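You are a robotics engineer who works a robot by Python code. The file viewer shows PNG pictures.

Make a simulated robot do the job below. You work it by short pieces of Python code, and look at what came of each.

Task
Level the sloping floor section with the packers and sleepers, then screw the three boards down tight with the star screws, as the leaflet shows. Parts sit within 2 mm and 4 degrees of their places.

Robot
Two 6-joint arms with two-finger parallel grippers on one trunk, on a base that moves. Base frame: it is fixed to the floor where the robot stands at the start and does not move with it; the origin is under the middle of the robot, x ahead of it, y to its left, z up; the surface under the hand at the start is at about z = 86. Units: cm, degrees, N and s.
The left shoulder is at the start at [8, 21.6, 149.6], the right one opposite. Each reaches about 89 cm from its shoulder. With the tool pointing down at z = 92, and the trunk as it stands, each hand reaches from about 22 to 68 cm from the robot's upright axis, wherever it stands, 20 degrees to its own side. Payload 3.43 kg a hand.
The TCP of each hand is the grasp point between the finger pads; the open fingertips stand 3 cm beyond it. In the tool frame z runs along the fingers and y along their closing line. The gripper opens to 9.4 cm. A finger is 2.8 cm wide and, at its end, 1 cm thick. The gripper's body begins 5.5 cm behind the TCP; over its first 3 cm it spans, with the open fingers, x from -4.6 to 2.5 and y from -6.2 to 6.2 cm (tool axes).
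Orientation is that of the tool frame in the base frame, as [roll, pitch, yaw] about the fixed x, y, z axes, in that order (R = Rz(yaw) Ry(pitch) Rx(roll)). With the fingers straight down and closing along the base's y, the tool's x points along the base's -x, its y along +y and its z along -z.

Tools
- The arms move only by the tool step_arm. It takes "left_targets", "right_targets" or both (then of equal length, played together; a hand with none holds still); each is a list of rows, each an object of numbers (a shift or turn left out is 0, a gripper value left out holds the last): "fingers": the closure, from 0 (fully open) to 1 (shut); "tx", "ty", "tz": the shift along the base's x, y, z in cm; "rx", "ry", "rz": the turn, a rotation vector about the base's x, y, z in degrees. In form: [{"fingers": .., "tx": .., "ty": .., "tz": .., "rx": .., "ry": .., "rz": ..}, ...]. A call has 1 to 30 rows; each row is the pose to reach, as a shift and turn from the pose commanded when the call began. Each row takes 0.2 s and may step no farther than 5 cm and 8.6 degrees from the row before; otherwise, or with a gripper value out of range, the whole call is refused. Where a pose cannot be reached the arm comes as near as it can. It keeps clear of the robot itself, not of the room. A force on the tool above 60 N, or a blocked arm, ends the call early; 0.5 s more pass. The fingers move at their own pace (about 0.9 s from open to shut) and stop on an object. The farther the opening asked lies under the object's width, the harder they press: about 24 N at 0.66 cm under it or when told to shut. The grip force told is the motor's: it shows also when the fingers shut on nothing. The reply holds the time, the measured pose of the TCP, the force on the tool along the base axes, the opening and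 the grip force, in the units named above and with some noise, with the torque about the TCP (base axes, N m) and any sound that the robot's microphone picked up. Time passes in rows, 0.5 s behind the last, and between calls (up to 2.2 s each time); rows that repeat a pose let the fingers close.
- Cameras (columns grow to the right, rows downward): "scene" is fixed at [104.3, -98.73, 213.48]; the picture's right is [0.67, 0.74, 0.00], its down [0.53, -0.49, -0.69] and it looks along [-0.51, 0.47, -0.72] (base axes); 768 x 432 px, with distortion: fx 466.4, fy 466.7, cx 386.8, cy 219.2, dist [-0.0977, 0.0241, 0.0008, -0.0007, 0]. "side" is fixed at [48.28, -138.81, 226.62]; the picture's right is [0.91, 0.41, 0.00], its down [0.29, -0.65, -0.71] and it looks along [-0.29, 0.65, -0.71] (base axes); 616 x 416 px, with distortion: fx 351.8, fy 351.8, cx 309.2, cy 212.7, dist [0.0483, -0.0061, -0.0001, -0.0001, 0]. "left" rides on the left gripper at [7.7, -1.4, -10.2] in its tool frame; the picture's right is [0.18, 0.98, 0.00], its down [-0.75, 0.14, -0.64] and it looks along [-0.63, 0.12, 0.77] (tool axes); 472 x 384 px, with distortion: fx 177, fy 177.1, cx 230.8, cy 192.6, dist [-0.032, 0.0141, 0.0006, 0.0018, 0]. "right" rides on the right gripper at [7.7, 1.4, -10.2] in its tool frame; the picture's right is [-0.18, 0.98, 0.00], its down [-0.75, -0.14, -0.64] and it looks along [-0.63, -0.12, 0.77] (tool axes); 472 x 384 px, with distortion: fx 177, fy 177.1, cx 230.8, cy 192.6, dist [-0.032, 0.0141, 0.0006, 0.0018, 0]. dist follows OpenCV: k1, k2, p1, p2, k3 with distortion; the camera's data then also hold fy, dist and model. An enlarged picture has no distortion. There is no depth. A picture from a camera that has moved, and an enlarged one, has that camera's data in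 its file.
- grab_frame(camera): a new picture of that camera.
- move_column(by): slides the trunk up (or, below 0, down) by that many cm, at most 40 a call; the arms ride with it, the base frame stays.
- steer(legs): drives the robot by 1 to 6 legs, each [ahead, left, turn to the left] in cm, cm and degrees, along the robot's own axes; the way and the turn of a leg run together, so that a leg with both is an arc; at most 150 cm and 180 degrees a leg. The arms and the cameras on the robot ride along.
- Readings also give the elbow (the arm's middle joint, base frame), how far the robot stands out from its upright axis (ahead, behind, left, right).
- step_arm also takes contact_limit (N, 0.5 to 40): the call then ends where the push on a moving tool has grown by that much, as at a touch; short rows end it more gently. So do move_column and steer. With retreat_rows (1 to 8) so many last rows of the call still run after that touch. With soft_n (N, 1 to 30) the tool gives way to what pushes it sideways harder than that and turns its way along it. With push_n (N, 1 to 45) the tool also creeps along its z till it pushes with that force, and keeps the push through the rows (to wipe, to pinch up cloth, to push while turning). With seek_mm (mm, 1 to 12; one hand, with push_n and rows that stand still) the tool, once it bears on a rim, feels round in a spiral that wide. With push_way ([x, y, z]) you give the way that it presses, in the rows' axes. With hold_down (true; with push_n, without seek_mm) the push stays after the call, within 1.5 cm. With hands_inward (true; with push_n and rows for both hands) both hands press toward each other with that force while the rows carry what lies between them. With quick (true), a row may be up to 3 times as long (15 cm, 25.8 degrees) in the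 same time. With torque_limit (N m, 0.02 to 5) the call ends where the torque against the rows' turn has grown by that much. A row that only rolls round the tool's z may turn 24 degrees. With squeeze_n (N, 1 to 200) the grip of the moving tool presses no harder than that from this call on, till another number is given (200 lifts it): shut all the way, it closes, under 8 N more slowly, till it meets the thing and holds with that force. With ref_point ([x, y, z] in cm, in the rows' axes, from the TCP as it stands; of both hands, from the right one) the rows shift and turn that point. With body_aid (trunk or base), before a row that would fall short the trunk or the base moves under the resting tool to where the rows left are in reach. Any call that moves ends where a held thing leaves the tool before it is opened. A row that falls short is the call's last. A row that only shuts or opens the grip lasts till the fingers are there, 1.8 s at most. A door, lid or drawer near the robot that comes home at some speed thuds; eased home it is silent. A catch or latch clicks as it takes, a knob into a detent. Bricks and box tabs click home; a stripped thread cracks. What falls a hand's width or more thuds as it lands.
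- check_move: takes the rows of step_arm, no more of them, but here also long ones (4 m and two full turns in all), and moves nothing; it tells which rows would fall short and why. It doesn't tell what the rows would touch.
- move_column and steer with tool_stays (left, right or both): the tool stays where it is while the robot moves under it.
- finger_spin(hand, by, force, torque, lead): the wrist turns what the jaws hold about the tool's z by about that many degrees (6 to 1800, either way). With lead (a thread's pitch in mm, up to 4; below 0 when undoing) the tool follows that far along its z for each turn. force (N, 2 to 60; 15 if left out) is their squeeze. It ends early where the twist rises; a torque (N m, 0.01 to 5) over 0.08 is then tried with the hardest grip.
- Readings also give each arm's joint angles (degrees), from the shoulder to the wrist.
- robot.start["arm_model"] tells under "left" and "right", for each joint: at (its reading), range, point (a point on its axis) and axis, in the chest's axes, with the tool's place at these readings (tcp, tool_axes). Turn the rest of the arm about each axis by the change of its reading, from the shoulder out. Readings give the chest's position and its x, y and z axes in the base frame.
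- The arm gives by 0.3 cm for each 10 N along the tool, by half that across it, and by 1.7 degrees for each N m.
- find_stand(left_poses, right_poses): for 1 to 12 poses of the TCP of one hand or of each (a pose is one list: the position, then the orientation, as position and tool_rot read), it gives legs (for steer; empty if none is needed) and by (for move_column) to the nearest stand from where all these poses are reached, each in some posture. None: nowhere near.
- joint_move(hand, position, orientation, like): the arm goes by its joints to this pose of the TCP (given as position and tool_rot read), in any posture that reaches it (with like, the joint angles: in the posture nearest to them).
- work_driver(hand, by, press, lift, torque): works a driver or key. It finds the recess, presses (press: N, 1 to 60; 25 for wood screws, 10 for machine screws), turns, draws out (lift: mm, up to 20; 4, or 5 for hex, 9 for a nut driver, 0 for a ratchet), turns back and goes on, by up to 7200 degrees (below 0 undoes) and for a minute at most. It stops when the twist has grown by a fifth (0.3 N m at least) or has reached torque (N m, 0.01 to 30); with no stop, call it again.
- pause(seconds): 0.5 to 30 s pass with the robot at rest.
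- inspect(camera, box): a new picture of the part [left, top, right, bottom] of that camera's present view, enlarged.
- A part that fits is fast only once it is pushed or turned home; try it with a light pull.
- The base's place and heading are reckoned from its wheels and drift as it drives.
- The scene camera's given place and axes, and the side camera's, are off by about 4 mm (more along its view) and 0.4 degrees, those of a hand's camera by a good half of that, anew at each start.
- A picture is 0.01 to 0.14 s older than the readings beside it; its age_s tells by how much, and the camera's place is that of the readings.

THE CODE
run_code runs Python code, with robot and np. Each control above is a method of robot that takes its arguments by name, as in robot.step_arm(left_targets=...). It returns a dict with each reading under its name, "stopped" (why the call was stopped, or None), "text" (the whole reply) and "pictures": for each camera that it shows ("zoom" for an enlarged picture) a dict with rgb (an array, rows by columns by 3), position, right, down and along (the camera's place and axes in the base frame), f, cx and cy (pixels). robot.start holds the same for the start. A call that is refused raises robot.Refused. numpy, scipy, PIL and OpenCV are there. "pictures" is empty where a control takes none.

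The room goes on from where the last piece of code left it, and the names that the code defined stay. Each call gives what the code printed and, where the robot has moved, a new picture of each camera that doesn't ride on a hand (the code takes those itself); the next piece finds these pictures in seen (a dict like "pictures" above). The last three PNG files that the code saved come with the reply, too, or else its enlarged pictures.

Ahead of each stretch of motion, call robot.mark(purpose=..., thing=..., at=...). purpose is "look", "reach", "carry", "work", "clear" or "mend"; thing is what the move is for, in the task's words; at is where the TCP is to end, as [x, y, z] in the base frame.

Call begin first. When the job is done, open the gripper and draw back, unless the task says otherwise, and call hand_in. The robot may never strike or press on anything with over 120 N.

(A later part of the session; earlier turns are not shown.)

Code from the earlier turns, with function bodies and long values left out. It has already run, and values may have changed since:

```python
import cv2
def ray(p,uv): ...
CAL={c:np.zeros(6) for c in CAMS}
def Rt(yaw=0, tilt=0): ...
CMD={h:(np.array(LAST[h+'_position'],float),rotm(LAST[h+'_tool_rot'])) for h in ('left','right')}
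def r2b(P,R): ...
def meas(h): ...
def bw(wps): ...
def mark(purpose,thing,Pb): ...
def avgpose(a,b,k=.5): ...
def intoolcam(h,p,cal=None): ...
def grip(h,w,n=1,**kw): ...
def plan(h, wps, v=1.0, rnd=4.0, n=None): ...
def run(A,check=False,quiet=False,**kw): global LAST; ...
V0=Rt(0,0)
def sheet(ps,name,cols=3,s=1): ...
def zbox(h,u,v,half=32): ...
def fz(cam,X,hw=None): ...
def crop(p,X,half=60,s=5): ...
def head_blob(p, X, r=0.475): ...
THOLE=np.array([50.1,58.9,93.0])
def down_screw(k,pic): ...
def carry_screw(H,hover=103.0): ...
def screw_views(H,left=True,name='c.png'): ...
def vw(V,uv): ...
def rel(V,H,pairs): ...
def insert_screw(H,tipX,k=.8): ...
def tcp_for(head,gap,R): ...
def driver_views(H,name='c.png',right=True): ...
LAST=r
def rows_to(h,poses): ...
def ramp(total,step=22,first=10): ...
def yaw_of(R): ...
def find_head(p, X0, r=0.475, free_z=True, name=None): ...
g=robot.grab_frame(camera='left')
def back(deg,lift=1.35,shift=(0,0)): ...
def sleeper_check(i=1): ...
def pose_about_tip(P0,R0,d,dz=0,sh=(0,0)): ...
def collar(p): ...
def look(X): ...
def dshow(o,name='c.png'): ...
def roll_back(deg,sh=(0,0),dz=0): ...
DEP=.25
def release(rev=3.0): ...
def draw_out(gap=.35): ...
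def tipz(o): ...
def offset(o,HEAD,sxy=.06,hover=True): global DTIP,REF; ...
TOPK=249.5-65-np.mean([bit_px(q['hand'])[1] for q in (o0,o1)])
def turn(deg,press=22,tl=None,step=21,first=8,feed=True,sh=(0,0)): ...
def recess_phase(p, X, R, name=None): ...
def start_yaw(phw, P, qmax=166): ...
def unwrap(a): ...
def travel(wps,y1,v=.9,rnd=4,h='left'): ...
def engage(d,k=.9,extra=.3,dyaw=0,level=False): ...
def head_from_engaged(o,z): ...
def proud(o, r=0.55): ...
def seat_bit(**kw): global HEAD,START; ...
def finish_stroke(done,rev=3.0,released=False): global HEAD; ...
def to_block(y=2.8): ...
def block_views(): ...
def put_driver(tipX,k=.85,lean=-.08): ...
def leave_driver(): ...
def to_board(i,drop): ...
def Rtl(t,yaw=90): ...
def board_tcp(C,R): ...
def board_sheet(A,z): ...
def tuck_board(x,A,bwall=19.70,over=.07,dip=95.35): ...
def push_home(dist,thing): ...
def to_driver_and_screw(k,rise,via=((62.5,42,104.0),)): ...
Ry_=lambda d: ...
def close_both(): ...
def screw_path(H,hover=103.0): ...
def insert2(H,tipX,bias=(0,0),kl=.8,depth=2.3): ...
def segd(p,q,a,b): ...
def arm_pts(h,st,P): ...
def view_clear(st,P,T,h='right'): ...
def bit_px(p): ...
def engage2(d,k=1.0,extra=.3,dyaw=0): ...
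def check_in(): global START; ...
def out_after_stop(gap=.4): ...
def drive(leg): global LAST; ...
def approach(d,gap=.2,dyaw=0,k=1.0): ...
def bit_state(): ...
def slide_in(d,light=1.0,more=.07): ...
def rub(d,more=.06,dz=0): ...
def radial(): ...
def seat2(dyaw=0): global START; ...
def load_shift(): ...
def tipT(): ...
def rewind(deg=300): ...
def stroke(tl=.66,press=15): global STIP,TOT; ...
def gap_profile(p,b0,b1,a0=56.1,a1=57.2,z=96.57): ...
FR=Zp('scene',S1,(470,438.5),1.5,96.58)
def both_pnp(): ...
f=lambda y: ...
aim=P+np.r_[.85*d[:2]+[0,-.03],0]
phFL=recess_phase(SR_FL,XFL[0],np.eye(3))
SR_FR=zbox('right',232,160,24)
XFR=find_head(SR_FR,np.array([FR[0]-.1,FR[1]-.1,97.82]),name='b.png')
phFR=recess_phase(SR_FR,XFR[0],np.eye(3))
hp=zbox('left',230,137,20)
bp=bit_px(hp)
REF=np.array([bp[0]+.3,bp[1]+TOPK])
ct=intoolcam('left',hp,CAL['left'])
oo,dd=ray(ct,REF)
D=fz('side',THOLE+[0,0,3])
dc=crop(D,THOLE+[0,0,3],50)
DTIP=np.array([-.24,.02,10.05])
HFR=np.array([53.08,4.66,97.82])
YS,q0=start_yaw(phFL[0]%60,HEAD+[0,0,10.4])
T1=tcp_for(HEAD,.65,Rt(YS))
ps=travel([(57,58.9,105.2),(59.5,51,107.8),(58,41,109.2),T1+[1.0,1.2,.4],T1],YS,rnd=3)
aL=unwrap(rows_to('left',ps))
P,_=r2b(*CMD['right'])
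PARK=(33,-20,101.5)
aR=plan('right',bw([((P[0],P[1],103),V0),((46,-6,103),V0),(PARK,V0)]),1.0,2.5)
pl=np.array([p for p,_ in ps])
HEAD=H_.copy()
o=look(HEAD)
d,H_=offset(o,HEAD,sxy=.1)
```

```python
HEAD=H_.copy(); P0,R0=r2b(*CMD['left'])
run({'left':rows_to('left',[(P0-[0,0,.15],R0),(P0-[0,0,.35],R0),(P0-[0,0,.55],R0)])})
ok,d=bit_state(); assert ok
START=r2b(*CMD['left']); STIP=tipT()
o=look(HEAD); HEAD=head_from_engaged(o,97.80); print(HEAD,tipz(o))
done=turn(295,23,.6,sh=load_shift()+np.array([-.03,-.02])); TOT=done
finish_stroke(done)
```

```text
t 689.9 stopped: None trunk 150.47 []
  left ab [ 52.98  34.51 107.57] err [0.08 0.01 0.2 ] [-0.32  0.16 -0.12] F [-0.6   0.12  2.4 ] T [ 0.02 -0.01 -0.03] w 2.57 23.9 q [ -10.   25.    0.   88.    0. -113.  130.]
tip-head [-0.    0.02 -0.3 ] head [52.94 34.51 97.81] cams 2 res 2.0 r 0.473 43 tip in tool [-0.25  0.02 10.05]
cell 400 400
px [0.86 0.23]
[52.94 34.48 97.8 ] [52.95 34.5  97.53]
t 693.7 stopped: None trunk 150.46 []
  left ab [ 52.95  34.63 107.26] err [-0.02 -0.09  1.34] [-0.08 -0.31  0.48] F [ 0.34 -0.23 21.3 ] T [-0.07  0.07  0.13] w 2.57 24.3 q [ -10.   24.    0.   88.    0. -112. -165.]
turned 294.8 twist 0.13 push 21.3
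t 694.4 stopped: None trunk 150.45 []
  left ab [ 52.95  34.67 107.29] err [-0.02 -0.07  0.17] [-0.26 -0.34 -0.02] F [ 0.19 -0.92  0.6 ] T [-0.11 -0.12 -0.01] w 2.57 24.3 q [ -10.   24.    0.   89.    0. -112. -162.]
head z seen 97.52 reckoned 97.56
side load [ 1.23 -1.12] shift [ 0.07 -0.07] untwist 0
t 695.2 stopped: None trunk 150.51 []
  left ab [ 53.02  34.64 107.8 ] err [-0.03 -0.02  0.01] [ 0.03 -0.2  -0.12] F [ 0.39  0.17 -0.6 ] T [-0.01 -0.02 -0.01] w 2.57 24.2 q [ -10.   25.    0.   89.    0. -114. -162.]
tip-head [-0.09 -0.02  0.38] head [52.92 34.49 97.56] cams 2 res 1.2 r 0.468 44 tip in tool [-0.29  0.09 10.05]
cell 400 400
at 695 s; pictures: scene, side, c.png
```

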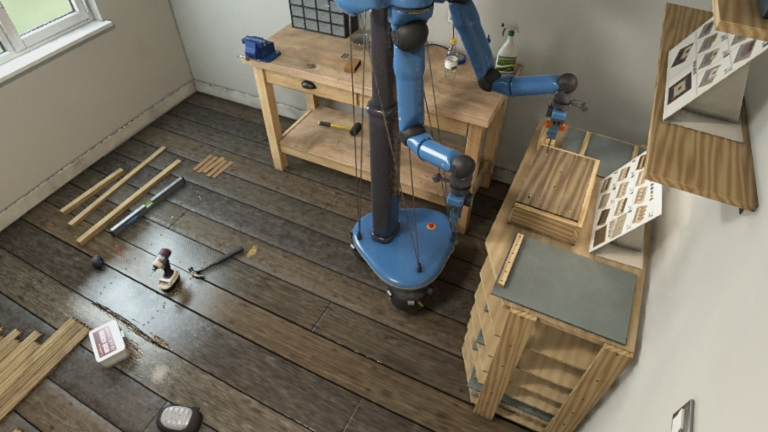

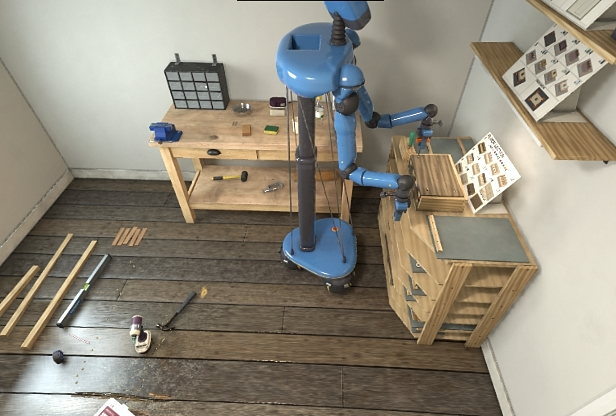

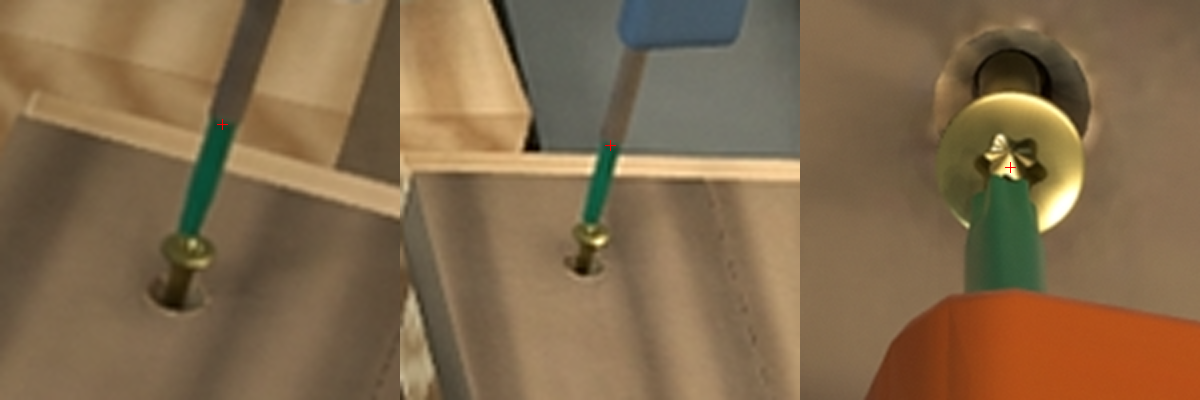

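```python
INW=.03; BIAS=.05
def stroke(tl=.66,press=15):
    global TOT,STIP
    rewind(300); seat2(); STIP=tipT(); done=turn(303,press,tl,sh=np.clip(load_shift()-INW*radial()[:2],-.2,.2)); TOT+=done
    if LAST['stopped']: raise RuntimeError('torque stop')
    finish_stroke(done); print('total',TOT)
stroke(.6); stroke(.64)
```

```text
t 698.7 stopped: None trunk 150.51 []
  left ab [ 52.87  34.57 107.93] err [-0.13  0.04  0.14] [ 0.12 -0.16 -0.12] F [-0.54 -0.87  0.  ] T [ 0.03 -0.   -0.02] w 2.57 23.3 q [ -11.   25.    0.   89.   -0. -114.  138.]
tip-head [-0.01  0.11  0.38] head [52.92 34.47 97.56] cams 2 res 1.7 r 0.472 45 tip in tool [-0.28  0.05 10.05]
t 699.8 stopped: None trunk 150.52 []
  left ab [ 52.95  34.52 107.22] err [-0.02  0.1   0.17] [ 0.04 -0.22 -0.22] F [0.33 0.3  1.  ] T [ 0.01 -0.1   0.01] w 2.57 23.7 q [ -11.   24.    0.   88.    0. -112.  138.]
tip-head [-0.01  0.02 -0.24] head [52.92 34.48 97.56] cams 2 res 0.3 r 0.47 43 tip in tool [-0.28  0.05 10.05]
cell 400 400
px [ 0.35 -1.86]
t 703.8 stopped: None trunk 150.54 []
  left ab [ 52.98  34.68 107.01] err [-0.07  0.03  1.02] [-0.05 -0.61  0.58] F [ 0.01  0.32 16.5 ] T [0.08 0.11 0.25] w 2.57 23.7 q [ -10.   24.    0.   88.   -0. -112. -164.]
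turned 302.4 twist 0.25 push 16.5
t 704.7 stopped: None trunk 150.39 []
  left ab [ 53.02  34.73 106.99] err [-0.03  0.07  0.08] [ 0.09  0.11 -0.22] F [ 0.47  1.53 -1.2 ] T [ 0.11 -0.13  0.01] w 2.57 24.0 q [ -10.   25.    0.   88.    0. -112. -162.]
head z seen 97.32 reckoned 97.32
side load [1.32 1.16] shift [0.08 0.07] untwist 0
t 705.6 stopped: None trunk 150.4 []
  left ab [ 53.02  34.7  107.51] err [-0.11 -0.03  0.  ] [-0.32  0.16 -0.12] F [-0.13 -0.06  0.5 ] T [-0.02  0.01  0.  ] w 2.57 23.7 q [ -10.   25.    0.   88.    0. -113. -162.]
tip-head [-0.04  0.03  0.3 ] head [52.91 34.52 97.33] cams 2 res 0.7 r 0.47 44 tip in tool [-0.3   0.06 10.05]
cell 400 400
total 597.2
t 709.1 stopped: None trunk 150.4 []
  left ab [ 52.91  34.42 107.52] err [-0.07 -0.    0.01] [-0.22 -0.04 -0.22] F [ 0.6  -0.12 -0.6 ] T [-0.01 -0.01  0.  ] w 2.57 24.6 q [ -11.   24.    0.   89.    0. -113.  138.]
tip-head [-0.15 -0.07  0.2 ] head [52.92 34.5  97.32] cams 2 res 0.2 r 0.474 42 tip in tool [-0.3   0.03 10.05]
t 710.2 stopped: None trunk 150.4 []
  left ab [ 53.04  34.46 107.1 ] err [-0.05 -0.03  0.16] [-0.14  0.02 -0.32] F [0.05 0.41 0.  ] T [0.02 0.07 0.02] w 2.57 23.9 q [ -11.   24.    0.   88.    0. -112.  138.]
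tip-head [-0.01  0.02 -0.21] head [52.92 34.5  97.32] cams 2 res 0.5 r 0.472 42 tip in tool [-0.3   0.03 10.05]
cell 400 400
px [ 0.61 -3.09]
t 714.2 stopped: None trunk 150.46 []
  left ab [ 53.13  34.67 106.77] err [ 0.02 -0.05  0.95] [-0.48 -0.24  0.68] F [-1.46 -0.2  14.9 ] T [0.   0.09 0.25] w 2.57 24.4 q [ -10.   24.    0.   87.    0. -111. -165.]
turned 302.3 twist 0.25 push 14.9
t 714.8 stopped: None trunk 150.58 []
  left ab [ 53.15  34.79 106.76] err [0.05 0.05 0.12] [-0.31  0.06 -0.02] F [-0.01 -0.32 -0.2 ] T [-0.01  0.05  0.01] w 2.57 23.5 q [ -10.   24.    0.   87.    0. -112. -162.]
head z seen 97.07 reckoned 97.08
side load [-0.49 -0.14] shift [-0.03 -0.01] untwist 0
t 715.8 stopped: None trunk 150.48 []
  left ab [ 52.88  34.76 107.3 ] err [-0.19  0.03  0.04] [-0.11  0.09 -0.02] F [-0.04 -0.09 -0.4 ] T [ 0.03 -0.    0.02] w 2.57 24.2 q [ -10.   24.    0.   88.    0. -112. -162.]
tip-head [-0.02  0.    0.19] head [52.91 34.55 97.08] cams 2 res 0.6 r 0.47 42 tip in tool [-0.31  0.07 10.05]
cell 400 400
total 899.5
at 716 s; pictures: scene, side, c.png
```

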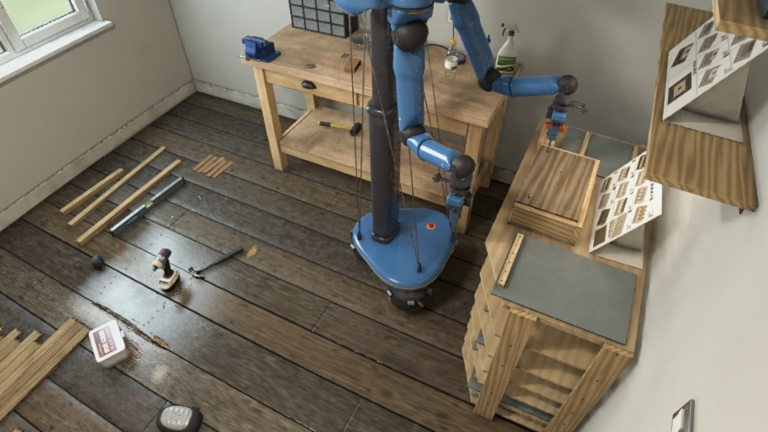

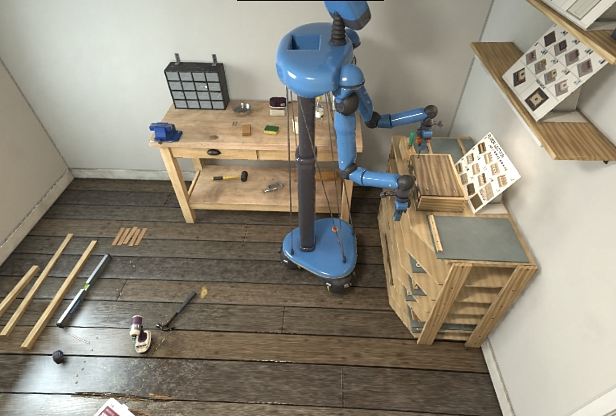

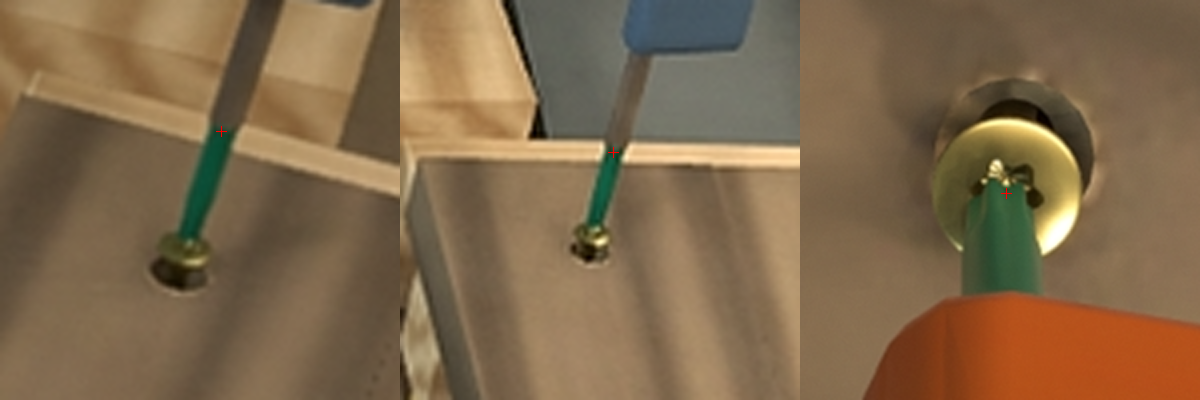

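```python
def rewind(deg=300):
    d,_=offset(look(HEAD),HEAD); dz=max(0,.34-d[2])
    P0,R0=r2b(*CMD['left']); Tn=np.r_[tipT(),DTIP[2]]
    want=START[0]+START[1]@np.r_[STIP,DTIP[2]]
    P1,R1=pose_about_tip(P0,R0,deg); sh=(want-(P1+R1@Tn))[:2]; dy=ramp(deg,23.5,10)
    run({'left':rows_to('left',[pose_about_tip(P0,R0,t,dz*min(1,t/30),sh*t/deg) for t in dy])})
stroke(.68); stroke(.72)
```

```text
tip-head [-0.02  0.    0.19] head [52.91 34.55 97.08] cams 2 res 0.6 r 0.47 43 tip in tool [-0.31  0.07 10.05]
t 719.2 stopped: None trunk 150.48 []
  left ab [ 53.02  34.52 107.39] err [-0.1   0.01 -0.03] [ 0.08  0.06 -0.22] F [-0.25  0.2  -0.1 ] T [-0.01  0.03  0.  ] w 2.57 24.0 q [ -10.   25.    0.   88.    0. -113.  138.]
tip-head [0.05 0.09 0.4 ] head [52.91 34.53 97.08] cams 2 res 0.3 r 0.472 42 tip in tool [-0.3   0.03 10.05]
t 720.2 stopped: None trunk 150.49 []
  left ab [ 53.07  34.4  106.77] err [ 0.06 -0.04  0.13] [-0.06  0.08 -0.22] F [-0.29 -0.21  2.7 ] T [ 0.04  0.07 -0.05] w 2.57 24.1 q [ -10.   24.    0.   87.    0. -112.  138.]
tip-head [ 0.01  0.   -0.28] head [52.9  34.53 97.08] cams 2 res 0.4 r 0.474 40 tip in tool [-0.3   0.03 10.05]
cell 400 400
px [0.55 1.24]
t 724.2 stopped: None trunk 150.33 []
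  left ab [ 53.    34.68 106.58] err [-0.03  0.    0.89] [-0.08 -0.21  0.68] F [ 0.46  1.22 14.6 ] T [0.04 0.   0.34] w 2.57 23.6 q [ -10.   24.    0.   87.    0. -111. -164.]
turned 302.4 twist 0.34 push 14.6
t 725.0 stopped: None trunk 150.39 []
  left ab [ 53.05  34.64 106.67] err [ 0.02 -0.05  0.18] [-0.16 -0.32 -0.02] F [ 1.97 -0.74 -0.7 ] T [-0.02 -0.22  0.01] w 2.57 23.4 q [ -10.   24.    0.   88.    0. -111. -162.]
head z seen 96.88 reckoned 96.84
side load [ 2.24 -0.18] shift [ 0.13 -0.01] untwist 0
t 726.0 stopped: None trunk 150.4 []
  left ab [ 53.25  34.69 107.22] err [0.09 0.01 0.13] [-0.09 -0.11 -0.02] F [-0.04 -0.09 -0.5 ] T [-0.    0.02  0.01] w 2.57 24.2 q [ -10.   25.    0.   88.    0. -112. -162.]
tip-head [0.1  0.01 0.41] head [52.92 34.6  96.84] cams 2 res 0.4 r 0.47 46 tip in tool [-0.33  0.06 10.05]
cell 400 400
total 1201.9
tip-head [0.1  0.01 0.41] head [52.92 34.6  96.84] cams 2 res 0.5 r 0.471 45 tip in tool [-0.33  0.06 10.05]
t 729.5 stopped: None trunk 150.4 []
  left ab [ 53.06  34.27 107.17] err [ 0.   -0.16  0.08] [-0.04  0.22 -0.02] F [ 0.42  1.12 -0.5 ] T [ 0.02 -0.01  0.  ] w 2.57 24.3 q [ -11.   25.    0.   88.    0. -112.  138.]
tip-head [ 0.03 -0.12  0.24] head [52.91 34.58 96.84] cams 2 res 0.5 r 0.477 43 tip in tool [-0.33  0.03 10.05]
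t 730.4 stopped: None trunk 150.4 []
  left ab [ 52.97  34.51 106.53] err [-0.01 -0.04  0.05] [-0.14  0.02 -0.22] F [ 0.49 -2.11 -1.2 ] T [-0.16 -0.03 -0.01] w 2.57 24.2 q [ -10.   24.    0.   87.    0. -111.  138.]
tip-head [-0.01  0.02 -0.22] head [52.92 34.57 96.84] cams 2 res 0.6 r 0.473 43 tip in tool [-0.33  0.03 10.05]
cell 400 400
px [ 0.45 -2.43]
t 734.8 stopped: None trunk 150.37 []
  left ab [ 52.91  34.63 106.26] err [-0.13 -0.08  0.97] [ 0.06 -0.7   0.78] F [-0.21 -0.56 15.7 ] T [-0.08  0.01  0.43] w 2.58 23.7 q [ -10.   24.    0.   87.    0. -110. -164.]
turned 302.2 twist 0.43 push 15.7
t 735.4 stopped: None trunk 150.4 []
  left ab [ 52.94  34.76 106.45] err [-0.09  0.03  0.29] [-0.27 -0.24 -0.42] F [ 1.78 -1.52  0.7 ] T [-0.1  -0.12 -0.01] w 2.58 24.3 q [ -10.   24.    0.   88.    0. -111. -163.]
head z seen 96.59 reckoned 96.6
side load [ 1.27 -1.03] shift [ 0.08 -0.06] untwist 0
t 736.5 stopped: None trunk 150.47 []
  left ab [ 52.97  34.67 106.94] err [-0.15  0.01  0.1 ] [ 0.01 -0.1  -0.22] F [-0.47  0.18  0.  ] T [ 0.01 -0.    0.02] w 2.58 23.7 q [ -10.   24.    0.   88.    0. -112. -162.]
tip-head [-0.04 -0.04  0.37] head [52.92 34.59 96.6 ] cams 2 res 0.6 r 0.47 47 tip in tool [-0.3   0.09 10.05]
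cell 400 400
total 1504.1000000000001
at 736 s; pictures: scene, side, c.png
```

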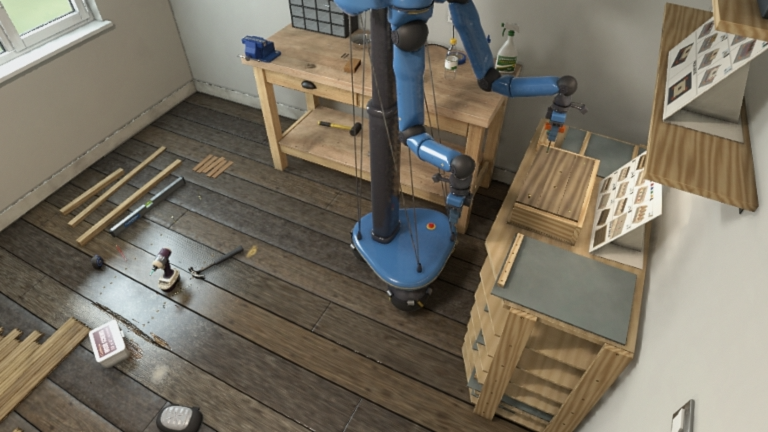

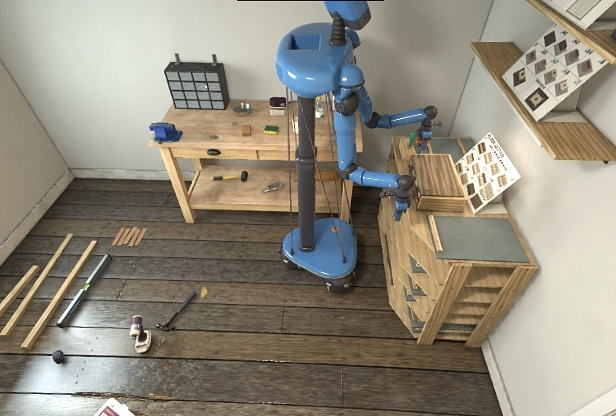

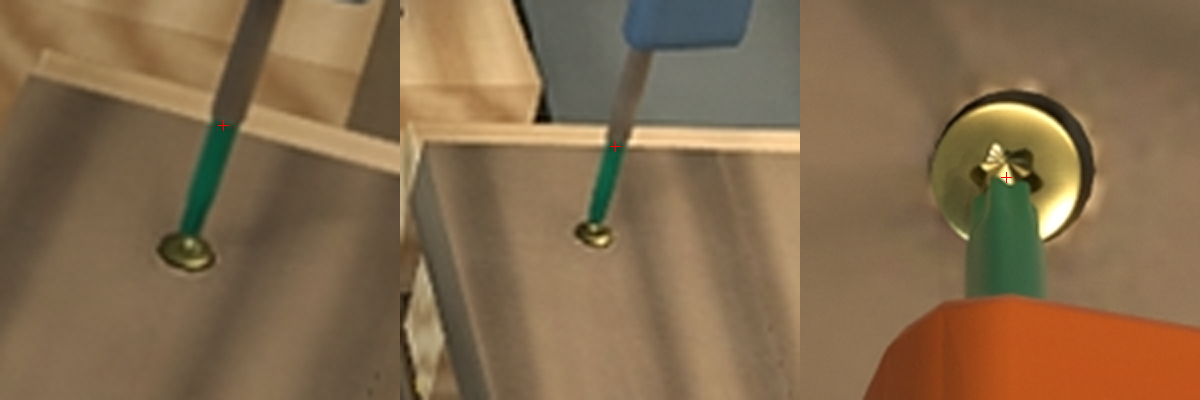

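```python
def last_stroke():
    global TOT,STIP,o,d
    rewind(300); seat2(); STIP=tipT()
    done=turn(215,18,.75,step=8,first=5,sh=np.clip(load_shift()-INW*radial()[:2],-.2,.2)); TOT+=done; print(TOT, LAST['stopped'])
    if LAST['stopped']:
        HEAD[2]=96.48; out_after_stop(.45)
        o=look(HEAD); d,H_=offset(o,HEAD); dshow(o); print(tipz(o),r2b(*CMD['left'])[0],o['bit'])
last_stroke()
```

```text
tip-head [-0.04 -0.03  0.37] head [52.92 34.59 96.6 ] cams 2 res 0.6 r 0.469 47 tip in tool [-0.3   0.09 10.05]
t 739.9 stopped: None trunk 150.47 []
  left ab [ 52.96  34.68 106.93] err [-0.06  0.06  0.09] [-0.18  0.24 -0.32] F [ 0.39  0.17 -1.3 ] T [ 0.02 -0.03 -0.03] w 2.57 24.0 q [ -10.   24.    0.   88.    0. -112.  138.]
tip-head [-0.09  0.2   0.29] head [52.93 34.56 96.6 ] cams 2 res 0.4 r 0.471 46 tip in tool [-0.3   0.06 10.05]
t 741.1 stopped: None trunk 150.46 []
  left ab [ 53.01  34.47 106.24] err [-0.05  0.05  0.06] [ 0.26  0.32 -0.32] F [-0.02  2.79  0.7 ] T [ 0.22 -0.03  0.01] w 2.57 24.4 q [ -11.   24.    0.   86.   -0. -111.  138.]
tip-head [-0.01  0.01 -0.3 ] head [52.92 34.57 96.6 ] cams 2 res 0.5 r 0.472 44 tip in tool [-0.3   0.06 10.05]
cell 400 400
px [0.07 0.4 ]
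t 746.1 stopped: stopped in row 21 (left hand): the torque grew by the amount asked; the commanded pose is now the measured one trunk 150.43 ['stopped in row 21 (left hand): the torque grew by the amount asked; the commanded pose is now the measured one']
  left ab [ 52.75  34.75 106.11] err [0. 0. 0.] [0. 0. 0.] F [-2.2  -0.45  0.  ] T [-0.03  0.16 -0.04] w 2.58 23.8 q [ -10.   24.    0.   88.    0. -111.   -2.]
turned 139.9 twist -0.04 push 0.0
1644.0000000000002 stopped in row 21 (left hand): the torque grew by the amount asked; the commanded pose is now the measured one
[-1.63 -0.35] [-0.09 -0.02] 0.0
t 747.3 stopped: None trunk 150.45 []
  left ab [ 52.57  34.72 106.8 ] err [-0.09 -0.01 -0.05] [ 0.13 -0.34  0.2 ] F [-0.06  0.98 -0.6 ] T [-0.03  0.01  0.02] w 2.58 24.1 q [ -10.   23.    0.   89.    0. -112.   -2.]
tip-head [-0.09  0.1   0.38] head [52.88 34.56 96.48] cams 2 res 0.8 r 0.446 42 tip in tool [-0.3   0.03 10.05]
cell 400 400
[52.77 34.64 96.87] [ 52.66  34.73 106.85] (np.float64(244.625), 158.0)
at 747 s; pictures: scene, side, c.png
```

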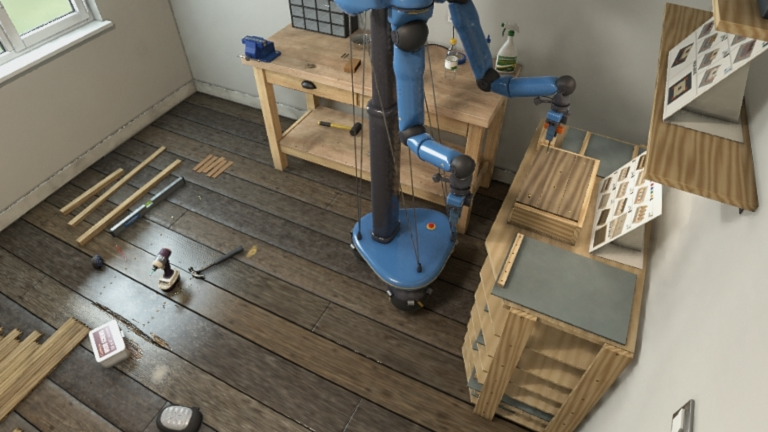

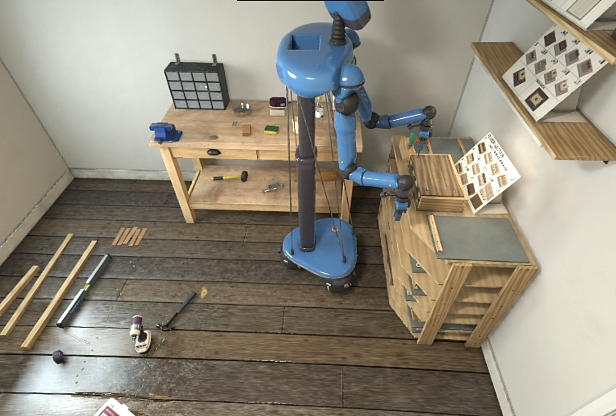

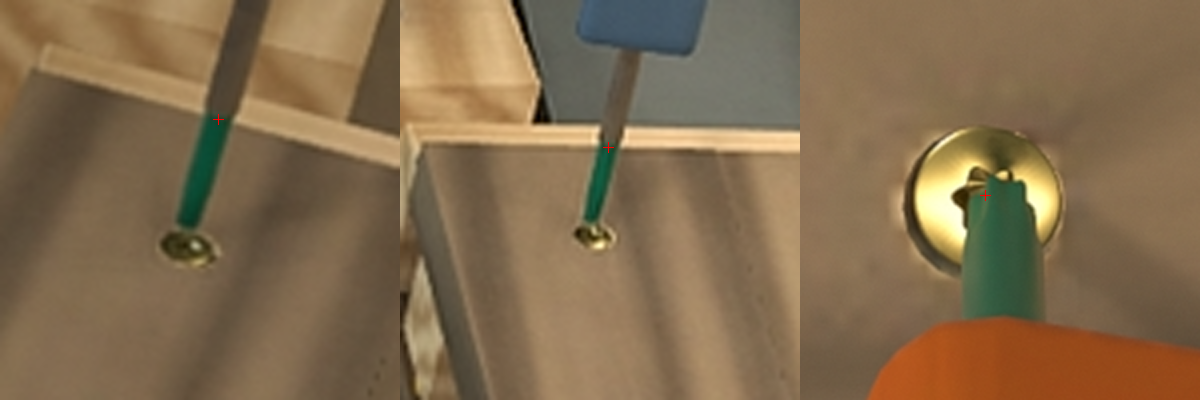

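```python
DTIP=np.array([-.27,.03,10.0]); HEAD=HFR.copy()
YS,q0=start_yaw(phFR[0]%60,HEAD+[0,0,10.4]); T1=tcp_for(HEAD,.6,Rt(YS)); print(YS,q0,T1)
P0,R0=r2b(*CMD['left'])
ps=travel([P0+[.3,-2,1.3],T1+[0,5,.5],T1],YS,rnd=2)
aL=unwrap(rows_to('left',ps)); print(len(aL),np.round([p for p,_ in ps],1).tolist())
mark('carry','star driver',T1)
assert run({'left':aL},check=True); run({'left':aL})
o=look(HEAD); d,H_=offset(o,HEAD,sxy=.15); print(recess_phase(o['hand'],o['head'][0],o['R'],name='a.png')); dshow(o); print(tipz(o))
```

```text
119.7 38.960801435538414 [ 53.24   4.44 108.42]
17 [[52.8, 34.1, 107.3], [52.9, 32.7, 107.9], [53.0, 30.6, 108.2], [53.0, 28.5, 108.3], [53.0, 26.4, 108.4], [53.1, 24.3, 108.4], [53.1, 22.1, 108.5], [53.1, 20.0, 108.6], [53.1, 17.9, 108.6], [53.2, 15.7, 108.7], [53.2, 13.6, 108.8], [53.2, 11.5, 108.9], [53.2, 9.3, 108.8], [53.2, 7.2, 108.7], [53.2, 5.6, 108.5], [53.2, 4.7, 108.4], [53.2, 4.4, 108.4]]
t 751.0 stopped: None trunk 150.46 []
  left ab [ 53.09   4.37 108.39] err [-0.15 -0.07 -0.03] [ 0.1   0.63 -0.12] F [-0.54 -0.01  0.3 ] T [-0.02 -0.05 -0.02] w 2.58 23.7 q [-39.  51.   0.  42.   0. -94. 159.]
tip-head [0.   0.01 0.49] head [52.98  4.5  97.82] cams 2 res 1.1 r 0.473 44 tip in tool [-0.28  0.05 10.  ]
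(np.float64(-27.0), np.float64(-28.0), np.float32(1.3))
cell 400 400
[53.    4.48 98.34]
at 751 s; pictures: scene, side, a.png, c.png
```

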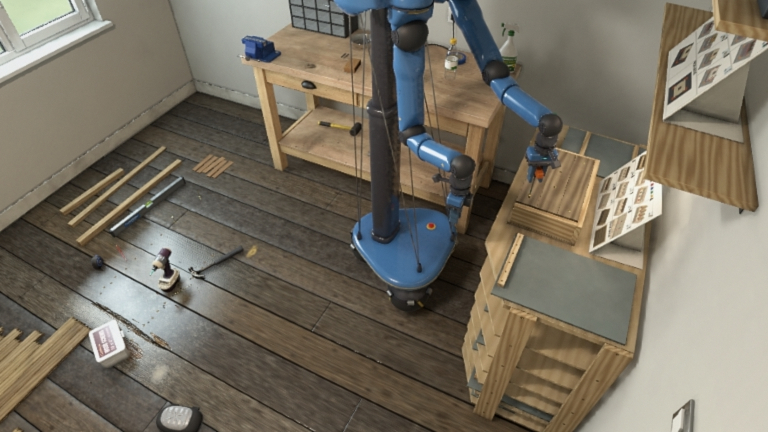

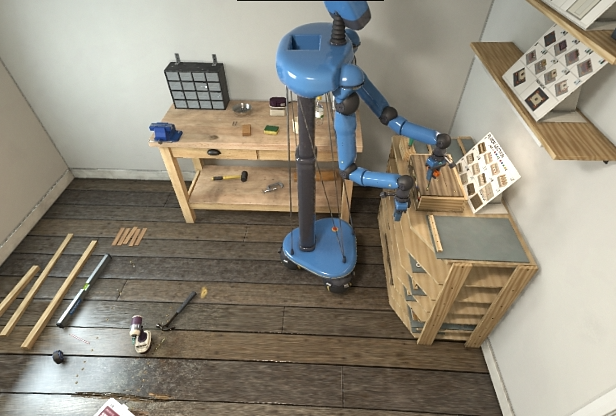

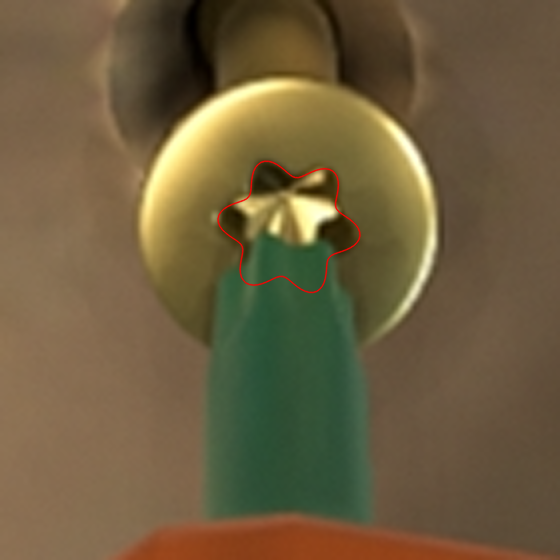

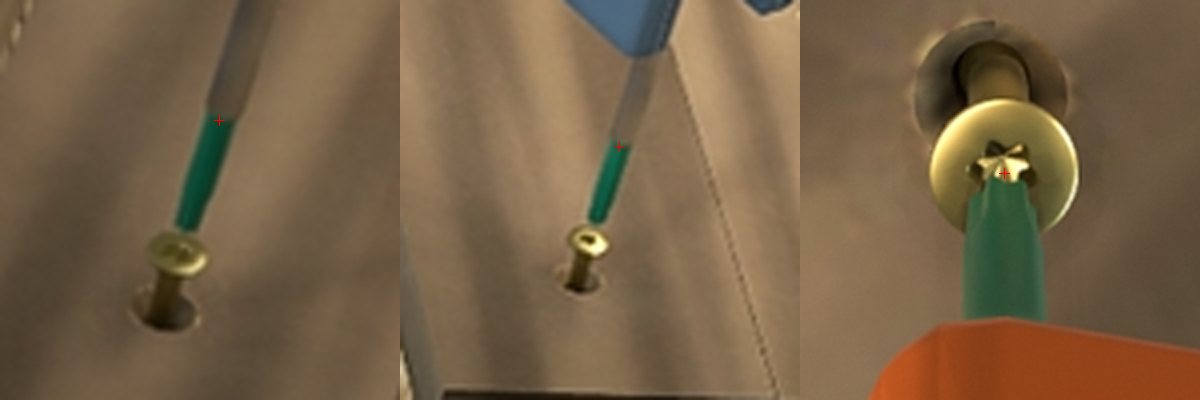

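```python
HEAD=H_.copy(); mark('work','star screw',tcp_for(HEAD,-.3,r2b(*CMD['left'])[1]))
approach(d+.03*radial(),.16,dyaw=2.0)
o=look(HEAD); d,H_=offset(o,HEAD,sxy=.1); dshow(o); print(tipz(o),o['head'][2]-REF)
HEAD=H_.copy(); P0,R0=r2b(*CMD['left']); dd=d+.04*radial(); assert np.abs(dd[:2]).max()<.15 and d[2]>.05
aim=P0-np.r_[dd[:2],0]; g=d[2]
run({'left':rows_to('left',([(aim,R0)] if np.linalg.norm(dd[:2])>.04 else [])+[(aim-[0,0,g],R0),(aim-[0,0,g+.2],R0),(aim-[0,0,g+.42],R0)])})
ok,d=bit_state(); assert ok
START=r2b(*CMD['left']); STIP=tipT()
o=look(HEAD); HEAD=head_from_engaged(o,97.80); print(HEAD,tipz(o))
done=turn(324,23,.6,sh=load_shift()); TOT=done
finish_stroke(done)
```

```text
t 751.9 stopped: None trunk 150.46 []
  left ab [ 53.11   4.28 107.97] err [-0.11 -0.18 -0.12] [ 0.26  0.16 -0.22] F [-0.17  0.39 -0.9 ] T [-0.02 -0.02  0.03] w 2.58 24.1 q [-39.  51.   0.  42.  -0. -93. 160.]
tip-head [ 0.16 -0.08  0.29] head [52.96  4.47 97.82] cams 2 res 1.0 r 0.47 42 tip in tool [-0.28  0.05 10.  ]
cell 400 400
[53.12  4.37 98.12] [ 5.04 -4.33]
Traceback (most recent call last):
  File "code262", line 4, in <module>
    HEAD=H_.copy(); P0,R0=r2b(*CMD['left']); dd=d+.04*radial(); assert np.abs(dd[:2]).max()<.15 and d[2]>.05
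                                                                       ^^^^^^^^^^^^^^^^^^^^^^^^^^^^^^^^^^^^^
AssertionError
at 752 s; pictures: scene, side, c.png
```

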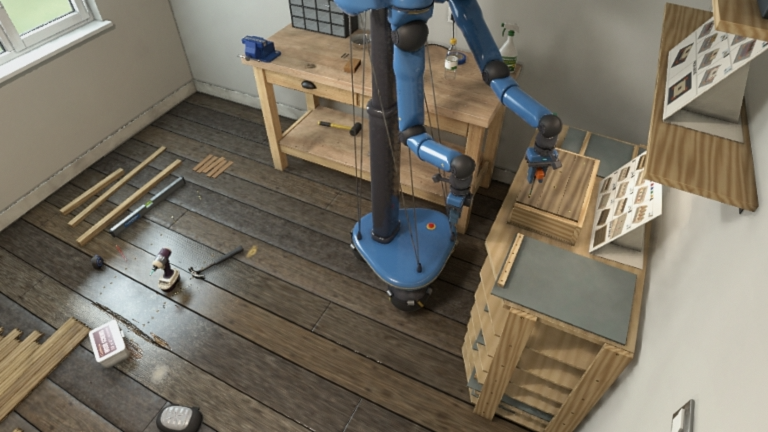

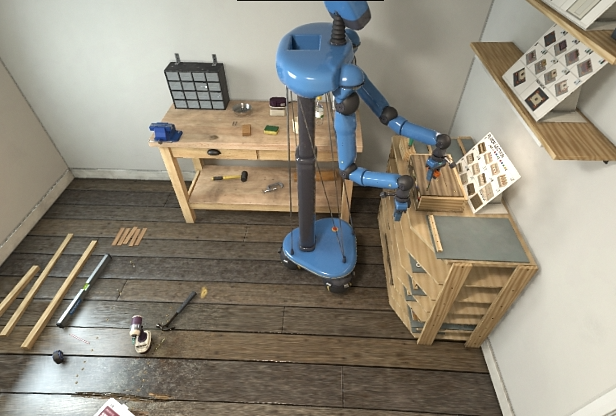

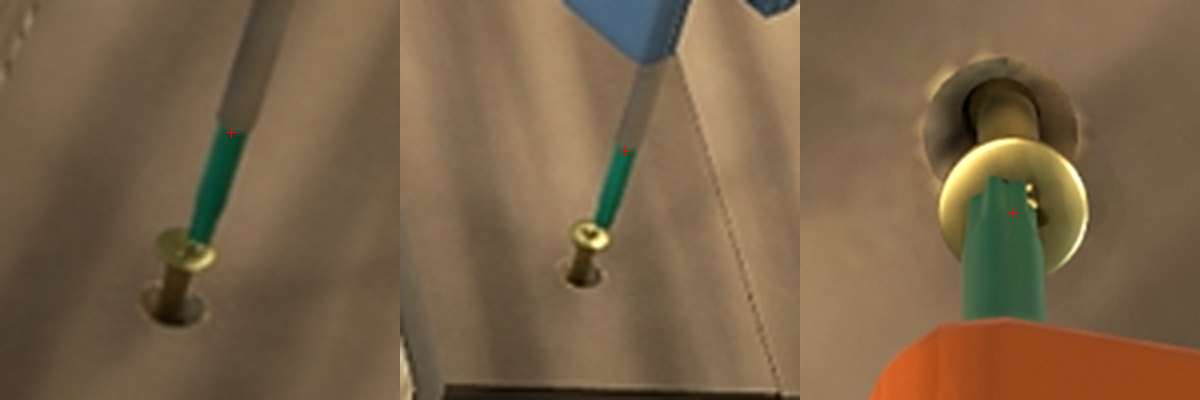

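```python
def fine_in(d):
    global HEAD,o
    for i in range(2):
        if np.linalg.norm(d[:2])<.07 and d[2]<.22: break
        approach(d,min(.13,d[2]),k=.95); o=look(HEAD); d,H_=offset(o,HEAD,sxy=.08); dshow(o); HEAD=H_.copy()
    assert np.linalg.norm(d[:2])<.11 and d[2]>.0,'aim'
    P0,R0=r2b(*CMD['left']); aim=P0-np.r_[.7*(d+.02*radial())[:2],0]; g=d[2]
    run({'left':rows_to('left',[(aim-[0,0,g*.6],R0),(aim-[0,0,g+.18],R0),(aim-[0,0,g+.42],R0)])})
    return bit_state()
ok,d=fine_in(d); assert ok
START=r2b(*CMD['left']); STIP=tipT()
o=look(HEAD); HEAD=head_from_engaged(o,97.80); print(HEAD,tipz(o))
done=turn(324,23,.6,sh=load_shift()); TOT=done
finish_stroke(done)
```

```text
t 752.7 stopped: None trunk 150.46 []
  left ab [ 53.06   4.25 107.74] err [-0.01 -0.28 -0.19] [ 0.34  0.21 -0.22] F [-0.23  0.52 -1.4 ] T [-0.01  0.01 -0.04] w 2.58 24.0 q [-39.  51.   0.  42.  -0. -93. 161.]
tip-head [-0.02 -0.02  0.06] head [52.96  4.48 97.82] cams 2 res 1.0 r 0.47 43 tip in tool [-0.27  0.04 10.  ]
cell 400 400
t 753.6 stopped: None trunk 150.47 []
  left ab [ 52.98   4.46 107.57] err [-0.1  -0.09  0.12] [ 0.26  0.16 -0.32] F [-0.14  0.48  2.2 ] T [-0.05  0.02 -0.06] w 2.58 24.3 q [-39.  51.   0.  41.  -0. -92. 160.]
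tip-head [-0.    0.   -0.29] head [53.01  4.49 97.82] cams 2 res 0.9 r 0.473 43 tip in tool [-0.27  0.04 10.  ]
cell 400 400
px [0.02 1.06]
[53.02  4.47 97.8 ] [53.02  4.51 97.51]
t 757.8 stopped: None trunk 150.48 []
  left ab [ 53.16   4.53 107.23] err [-0.01 -0.14  1.26] [-0.15  0.17  0.48] F [-1.85 -0.37 20.9 ] T [0.05 0.19 0.21] w 2.58 24.0 q [ -39.   52.    0.   38.    0.  -90. -163.]
turned 323.5 twist 0.21 push 20.9
t 759.2 stopped: None trunk 150.5 []
  left ab [ 53.18   4.54 107.17] err [ 0.02 -0.15  0.02] [-0.38  0.13  0.08] F [-0.39 -1.88  0.8 ] T [-0.2  -0.11  0.01] w 2.57 23.5 q [ -39.   50.    0.   42.    0.  -92. -160.]
head z seen 97.48 reckoned 97.54
side load [ 1.09 -2.07] shift [ 0.07 -0.12] untwist 0
t 760.7 stopped: None trunk 150.5 []
  left ab [ 53.26   4.54 107.79] err [ 0.03 -0.02 -0.04] [-0.06  0.13  0.18] F [-0.71 -0.48 -0.3 ] T [ 0.02 -0.01  0.02] w 2.57 23.4 q [ -39.   51.    0.   42.    0.  -93. -160.]
tip-head [0.1  0.01 0.32] head [53.04  4.48 97.54] cams 2 res 0.7 r 0.469 43 tip in tool [-0.37  0.02 10.  ]
cell 400 400
at 761 s; pictures: scene, side, c.png
```

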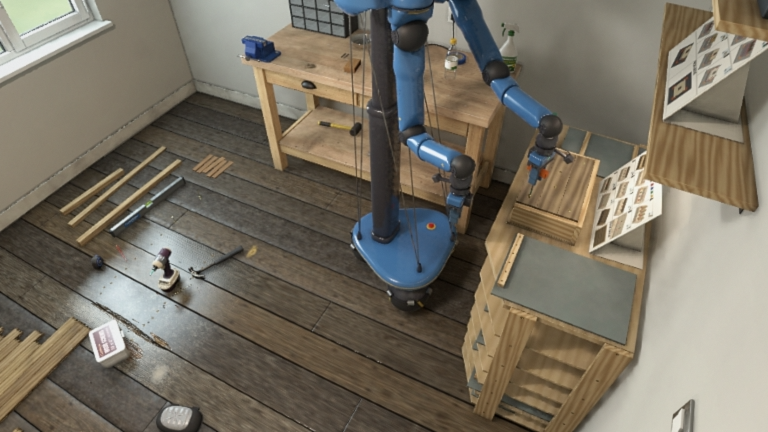

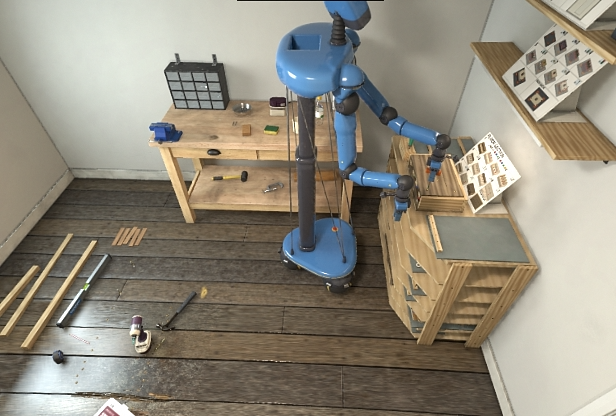

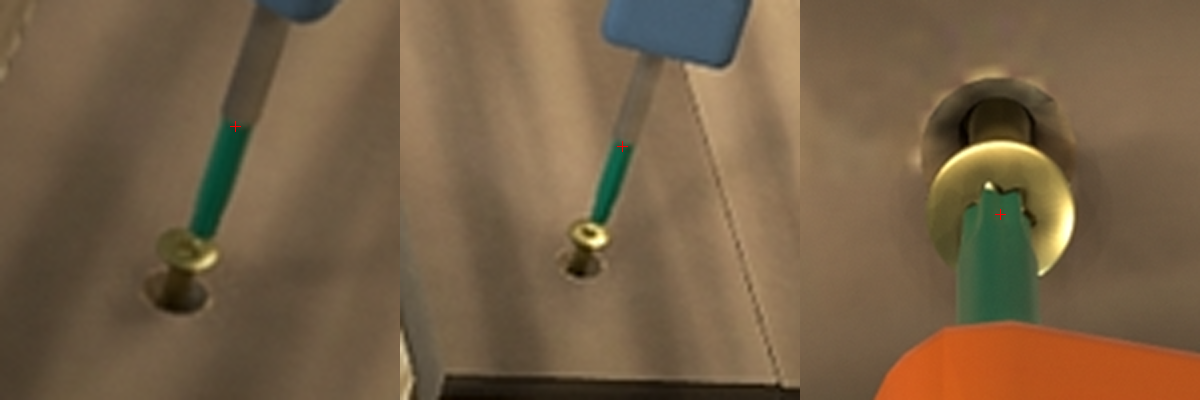

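```python
BIAS=.08; INW=.02
stroke(.6); stroke(.64)
```

```text
tip-head [0.1  0.01 0.33] head [53.04  4.48 97.54] cams 2 res 0.7 r 0.47 43 tip in tool [-0.37  0.02 10.  ]
t 764.3 stopped: None trunk 150.5 []
  left ab [ 53.07   4.32 107.76] err [ 0.07 -0.08 -0.09] [0.14 0.33 0.18] F [-0.9  -0.41 -0.1 ] T [-0.01  0.04  0.01] w 2.57 23.9 q [-39.  51.   0.  41.   0. -93. 140.]
tip-head [-0.03  0.01  0.18] head [53.01  4.47 97.54] cams 2 res 0.9 r 0.469 42 tip in tool [-0.36  0.03 10.  ]
t 765.4 stopped: None trunk 150.42 []
  left ab [ 52.91   4.37 107.09] err [-0.05 -0.06 -0.21] [0.16 0.23 0.08] F [0.73 0.79 0.  ] T [ 0.07 -0.1   0.  ] w 2.57 23.5 q [-39.  51.   0.  40.   0. -92. 140.]
tip-head [-0.02  0.04 -0.28] head [53.    4.47 97.54] cams 2 res 1.1 r 0.465 43 tip in tool [-0.36  0.03 10.  ]
cell 400 400
px [ 0.04 -2.25]
t 769.3 stopped: None trunk 150.51 []
  left ab [ 53.17   4.56 106.78] err [-0.  -0.1  0.6] [-0.06  0.13  0.68] F [-1.26  1.76 13.5 ] T [0.12 0.13 0.18] w 2.57 23.9 q [ -39.   52.    0.   38.    0.  -90. -163.]
turned 302.6 twist 0.18 push 13.5
t 770.2 stopped: None trunk 150.42 []
  left ab [ 53.17   4.55 106.95] err [-0.01 -0.12  0.03] [-0.25  0.19 -0.22] F [ 0.89 -0.76  1.  ] T [ 0.   -0.02 -0.03] w 2.57 24.0 q [ -39.   51.    0.   40.    0.  -91. -161.]
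head z seen 97.26 reckoned 97.3
side load [0.23 0.02] shift [0.01 0.  ] untwist 0
t 771.9 stopped: None trunk 150.42 []
  left ab [ 53.21   4.65 107.71] err [ 0.03 -0.02  0.1 ] [-0.12  0.26 -0.22] F [-0.91  0.13  0.  ] T [-0.   -0.01 -0.01] w 2.57 24.9 q [ -38.   51.    0.   42.    0.  -93. -161.]
tip-head [0.01 0.13 0.46] head [53.    4.47 97.3 ] cams 2 res 0.5 r 0.471 43 tip in tool [-0.36  0.02 10.  ]
cell 400 400
total 626.1
tip-head [0.01 0.13 0.46] head [53.    4.47 97.3 ] cams 2 res 0.6 r 0.471 42 tip in tool [-0.36  0.02 10.  ]
t 775.4 stopped: None trunk 150.42 []
  left ab [ 53.17   4.36 107.64] err [ 0.22 -0.06  0.03] [0.26 0.25 0.08] F [ 0.36 -0.46 -1.1 ] T [-0.    0.02  0.01] w 2.57 24.1 q [-39.  51.   0.  41.   0. -92. 140.]
tip-head [-0.04  0.1   0.29] head [52.99  4.46 97.3 ] cams 2 res 0.2 r 0.47 43 tip in tool [-0.37  0.03 10.  ]
t 776.4 stopped: None trunk 150.5 []
  left ab [ 52.91   4.37 107.17] err [-0.02 -0.01  0.22] [ 0.26  0.25 -0.12] F [-1.84 -0.06  6.6 ] T [0.07 0.15 0.02] w 2.57 23.3 q [-39.  52.   0.  40.   0. -91. 140.]
tip-head [-0.16  0.   -0.04] head [53.    4.45 97.3 ] cams 2 res 0.3 r 0.469 40 tip in tool [-0.37  0.03 10.  ]
cell 400 400
px [-11.65 -11.15]
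t 777.2 stopped: None trunk 150.58 []
  left ab [ 53.02   4.27 106.92] err [-0.15 -0.1  -0.03] [ 0.22  0.45 -0.02] F [-3.14  0.75  2.7 ] T [-0.02  0.21  0.  ] w 2.57 24.3 q [-39.  52.   0.  39.   0. -91. 140.]
tip-head [ 0.01  0.04 -0.32] head [52.97  4.45 97.3 ] cams 2 res 0.5 r 0.47 40 tip in tool [-0.37  0.03 10.  ]
cell 400 400
px [ 2.21 -0.27]
t 781.1 stopped: None trunk 150.45 []
  left ab [ 53.25   4.46 106.67] err [ 0.   -0.1   0.67] [0.02 0.32 0.48] F [-1.47  1.2  13.3 ] T [0.19 0.2  0.24] w 2.57 23.6 q [ -39.   52.    0.   37.    0.  -89. -163.]
turned 302.6 twist 0.24 push 13.3
t 782.0 stopped: None trunk 150.4 []
  left ab [ 53.26   4.43 106.68] err [ 0.01 -0.14 -0.04] [-0.15  0.48 -0.22] F [ 0.44 -1.66  0.7 ] T [-0.14  0.03  0.  ] w 2.58 23.5 q [ -38.   51.    0.   39.    0.  -90. -161.]
head z seen 97.02 reckoned 97.06
side load [-0.32 -1.42] shift [-0.02 -0.09] untwist 0
t 783.0 stopped: None trunk 150.41 []
  left ab [ 53.09   4.27 107.34] err [-0.14 -0.22 -0.06] [-0.03  0.22 -0.12] F [ 1.03 -0.39 -0.9 ] T [ 0.01 -0.   -0.01] w 2.57 24.2 q [ -39.   51.    0.   40.    0.  -92. -160.]
tip-head [-0.09 -0.03  0.41] head [53.02  4.48 97.06] cams 2 res 0.3 r 0.47 45 tip in tool [-0.37  0.02 10.  ]
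cell 400 400
total 928.7
at 783 s; pictures: scene, side, c.png
```

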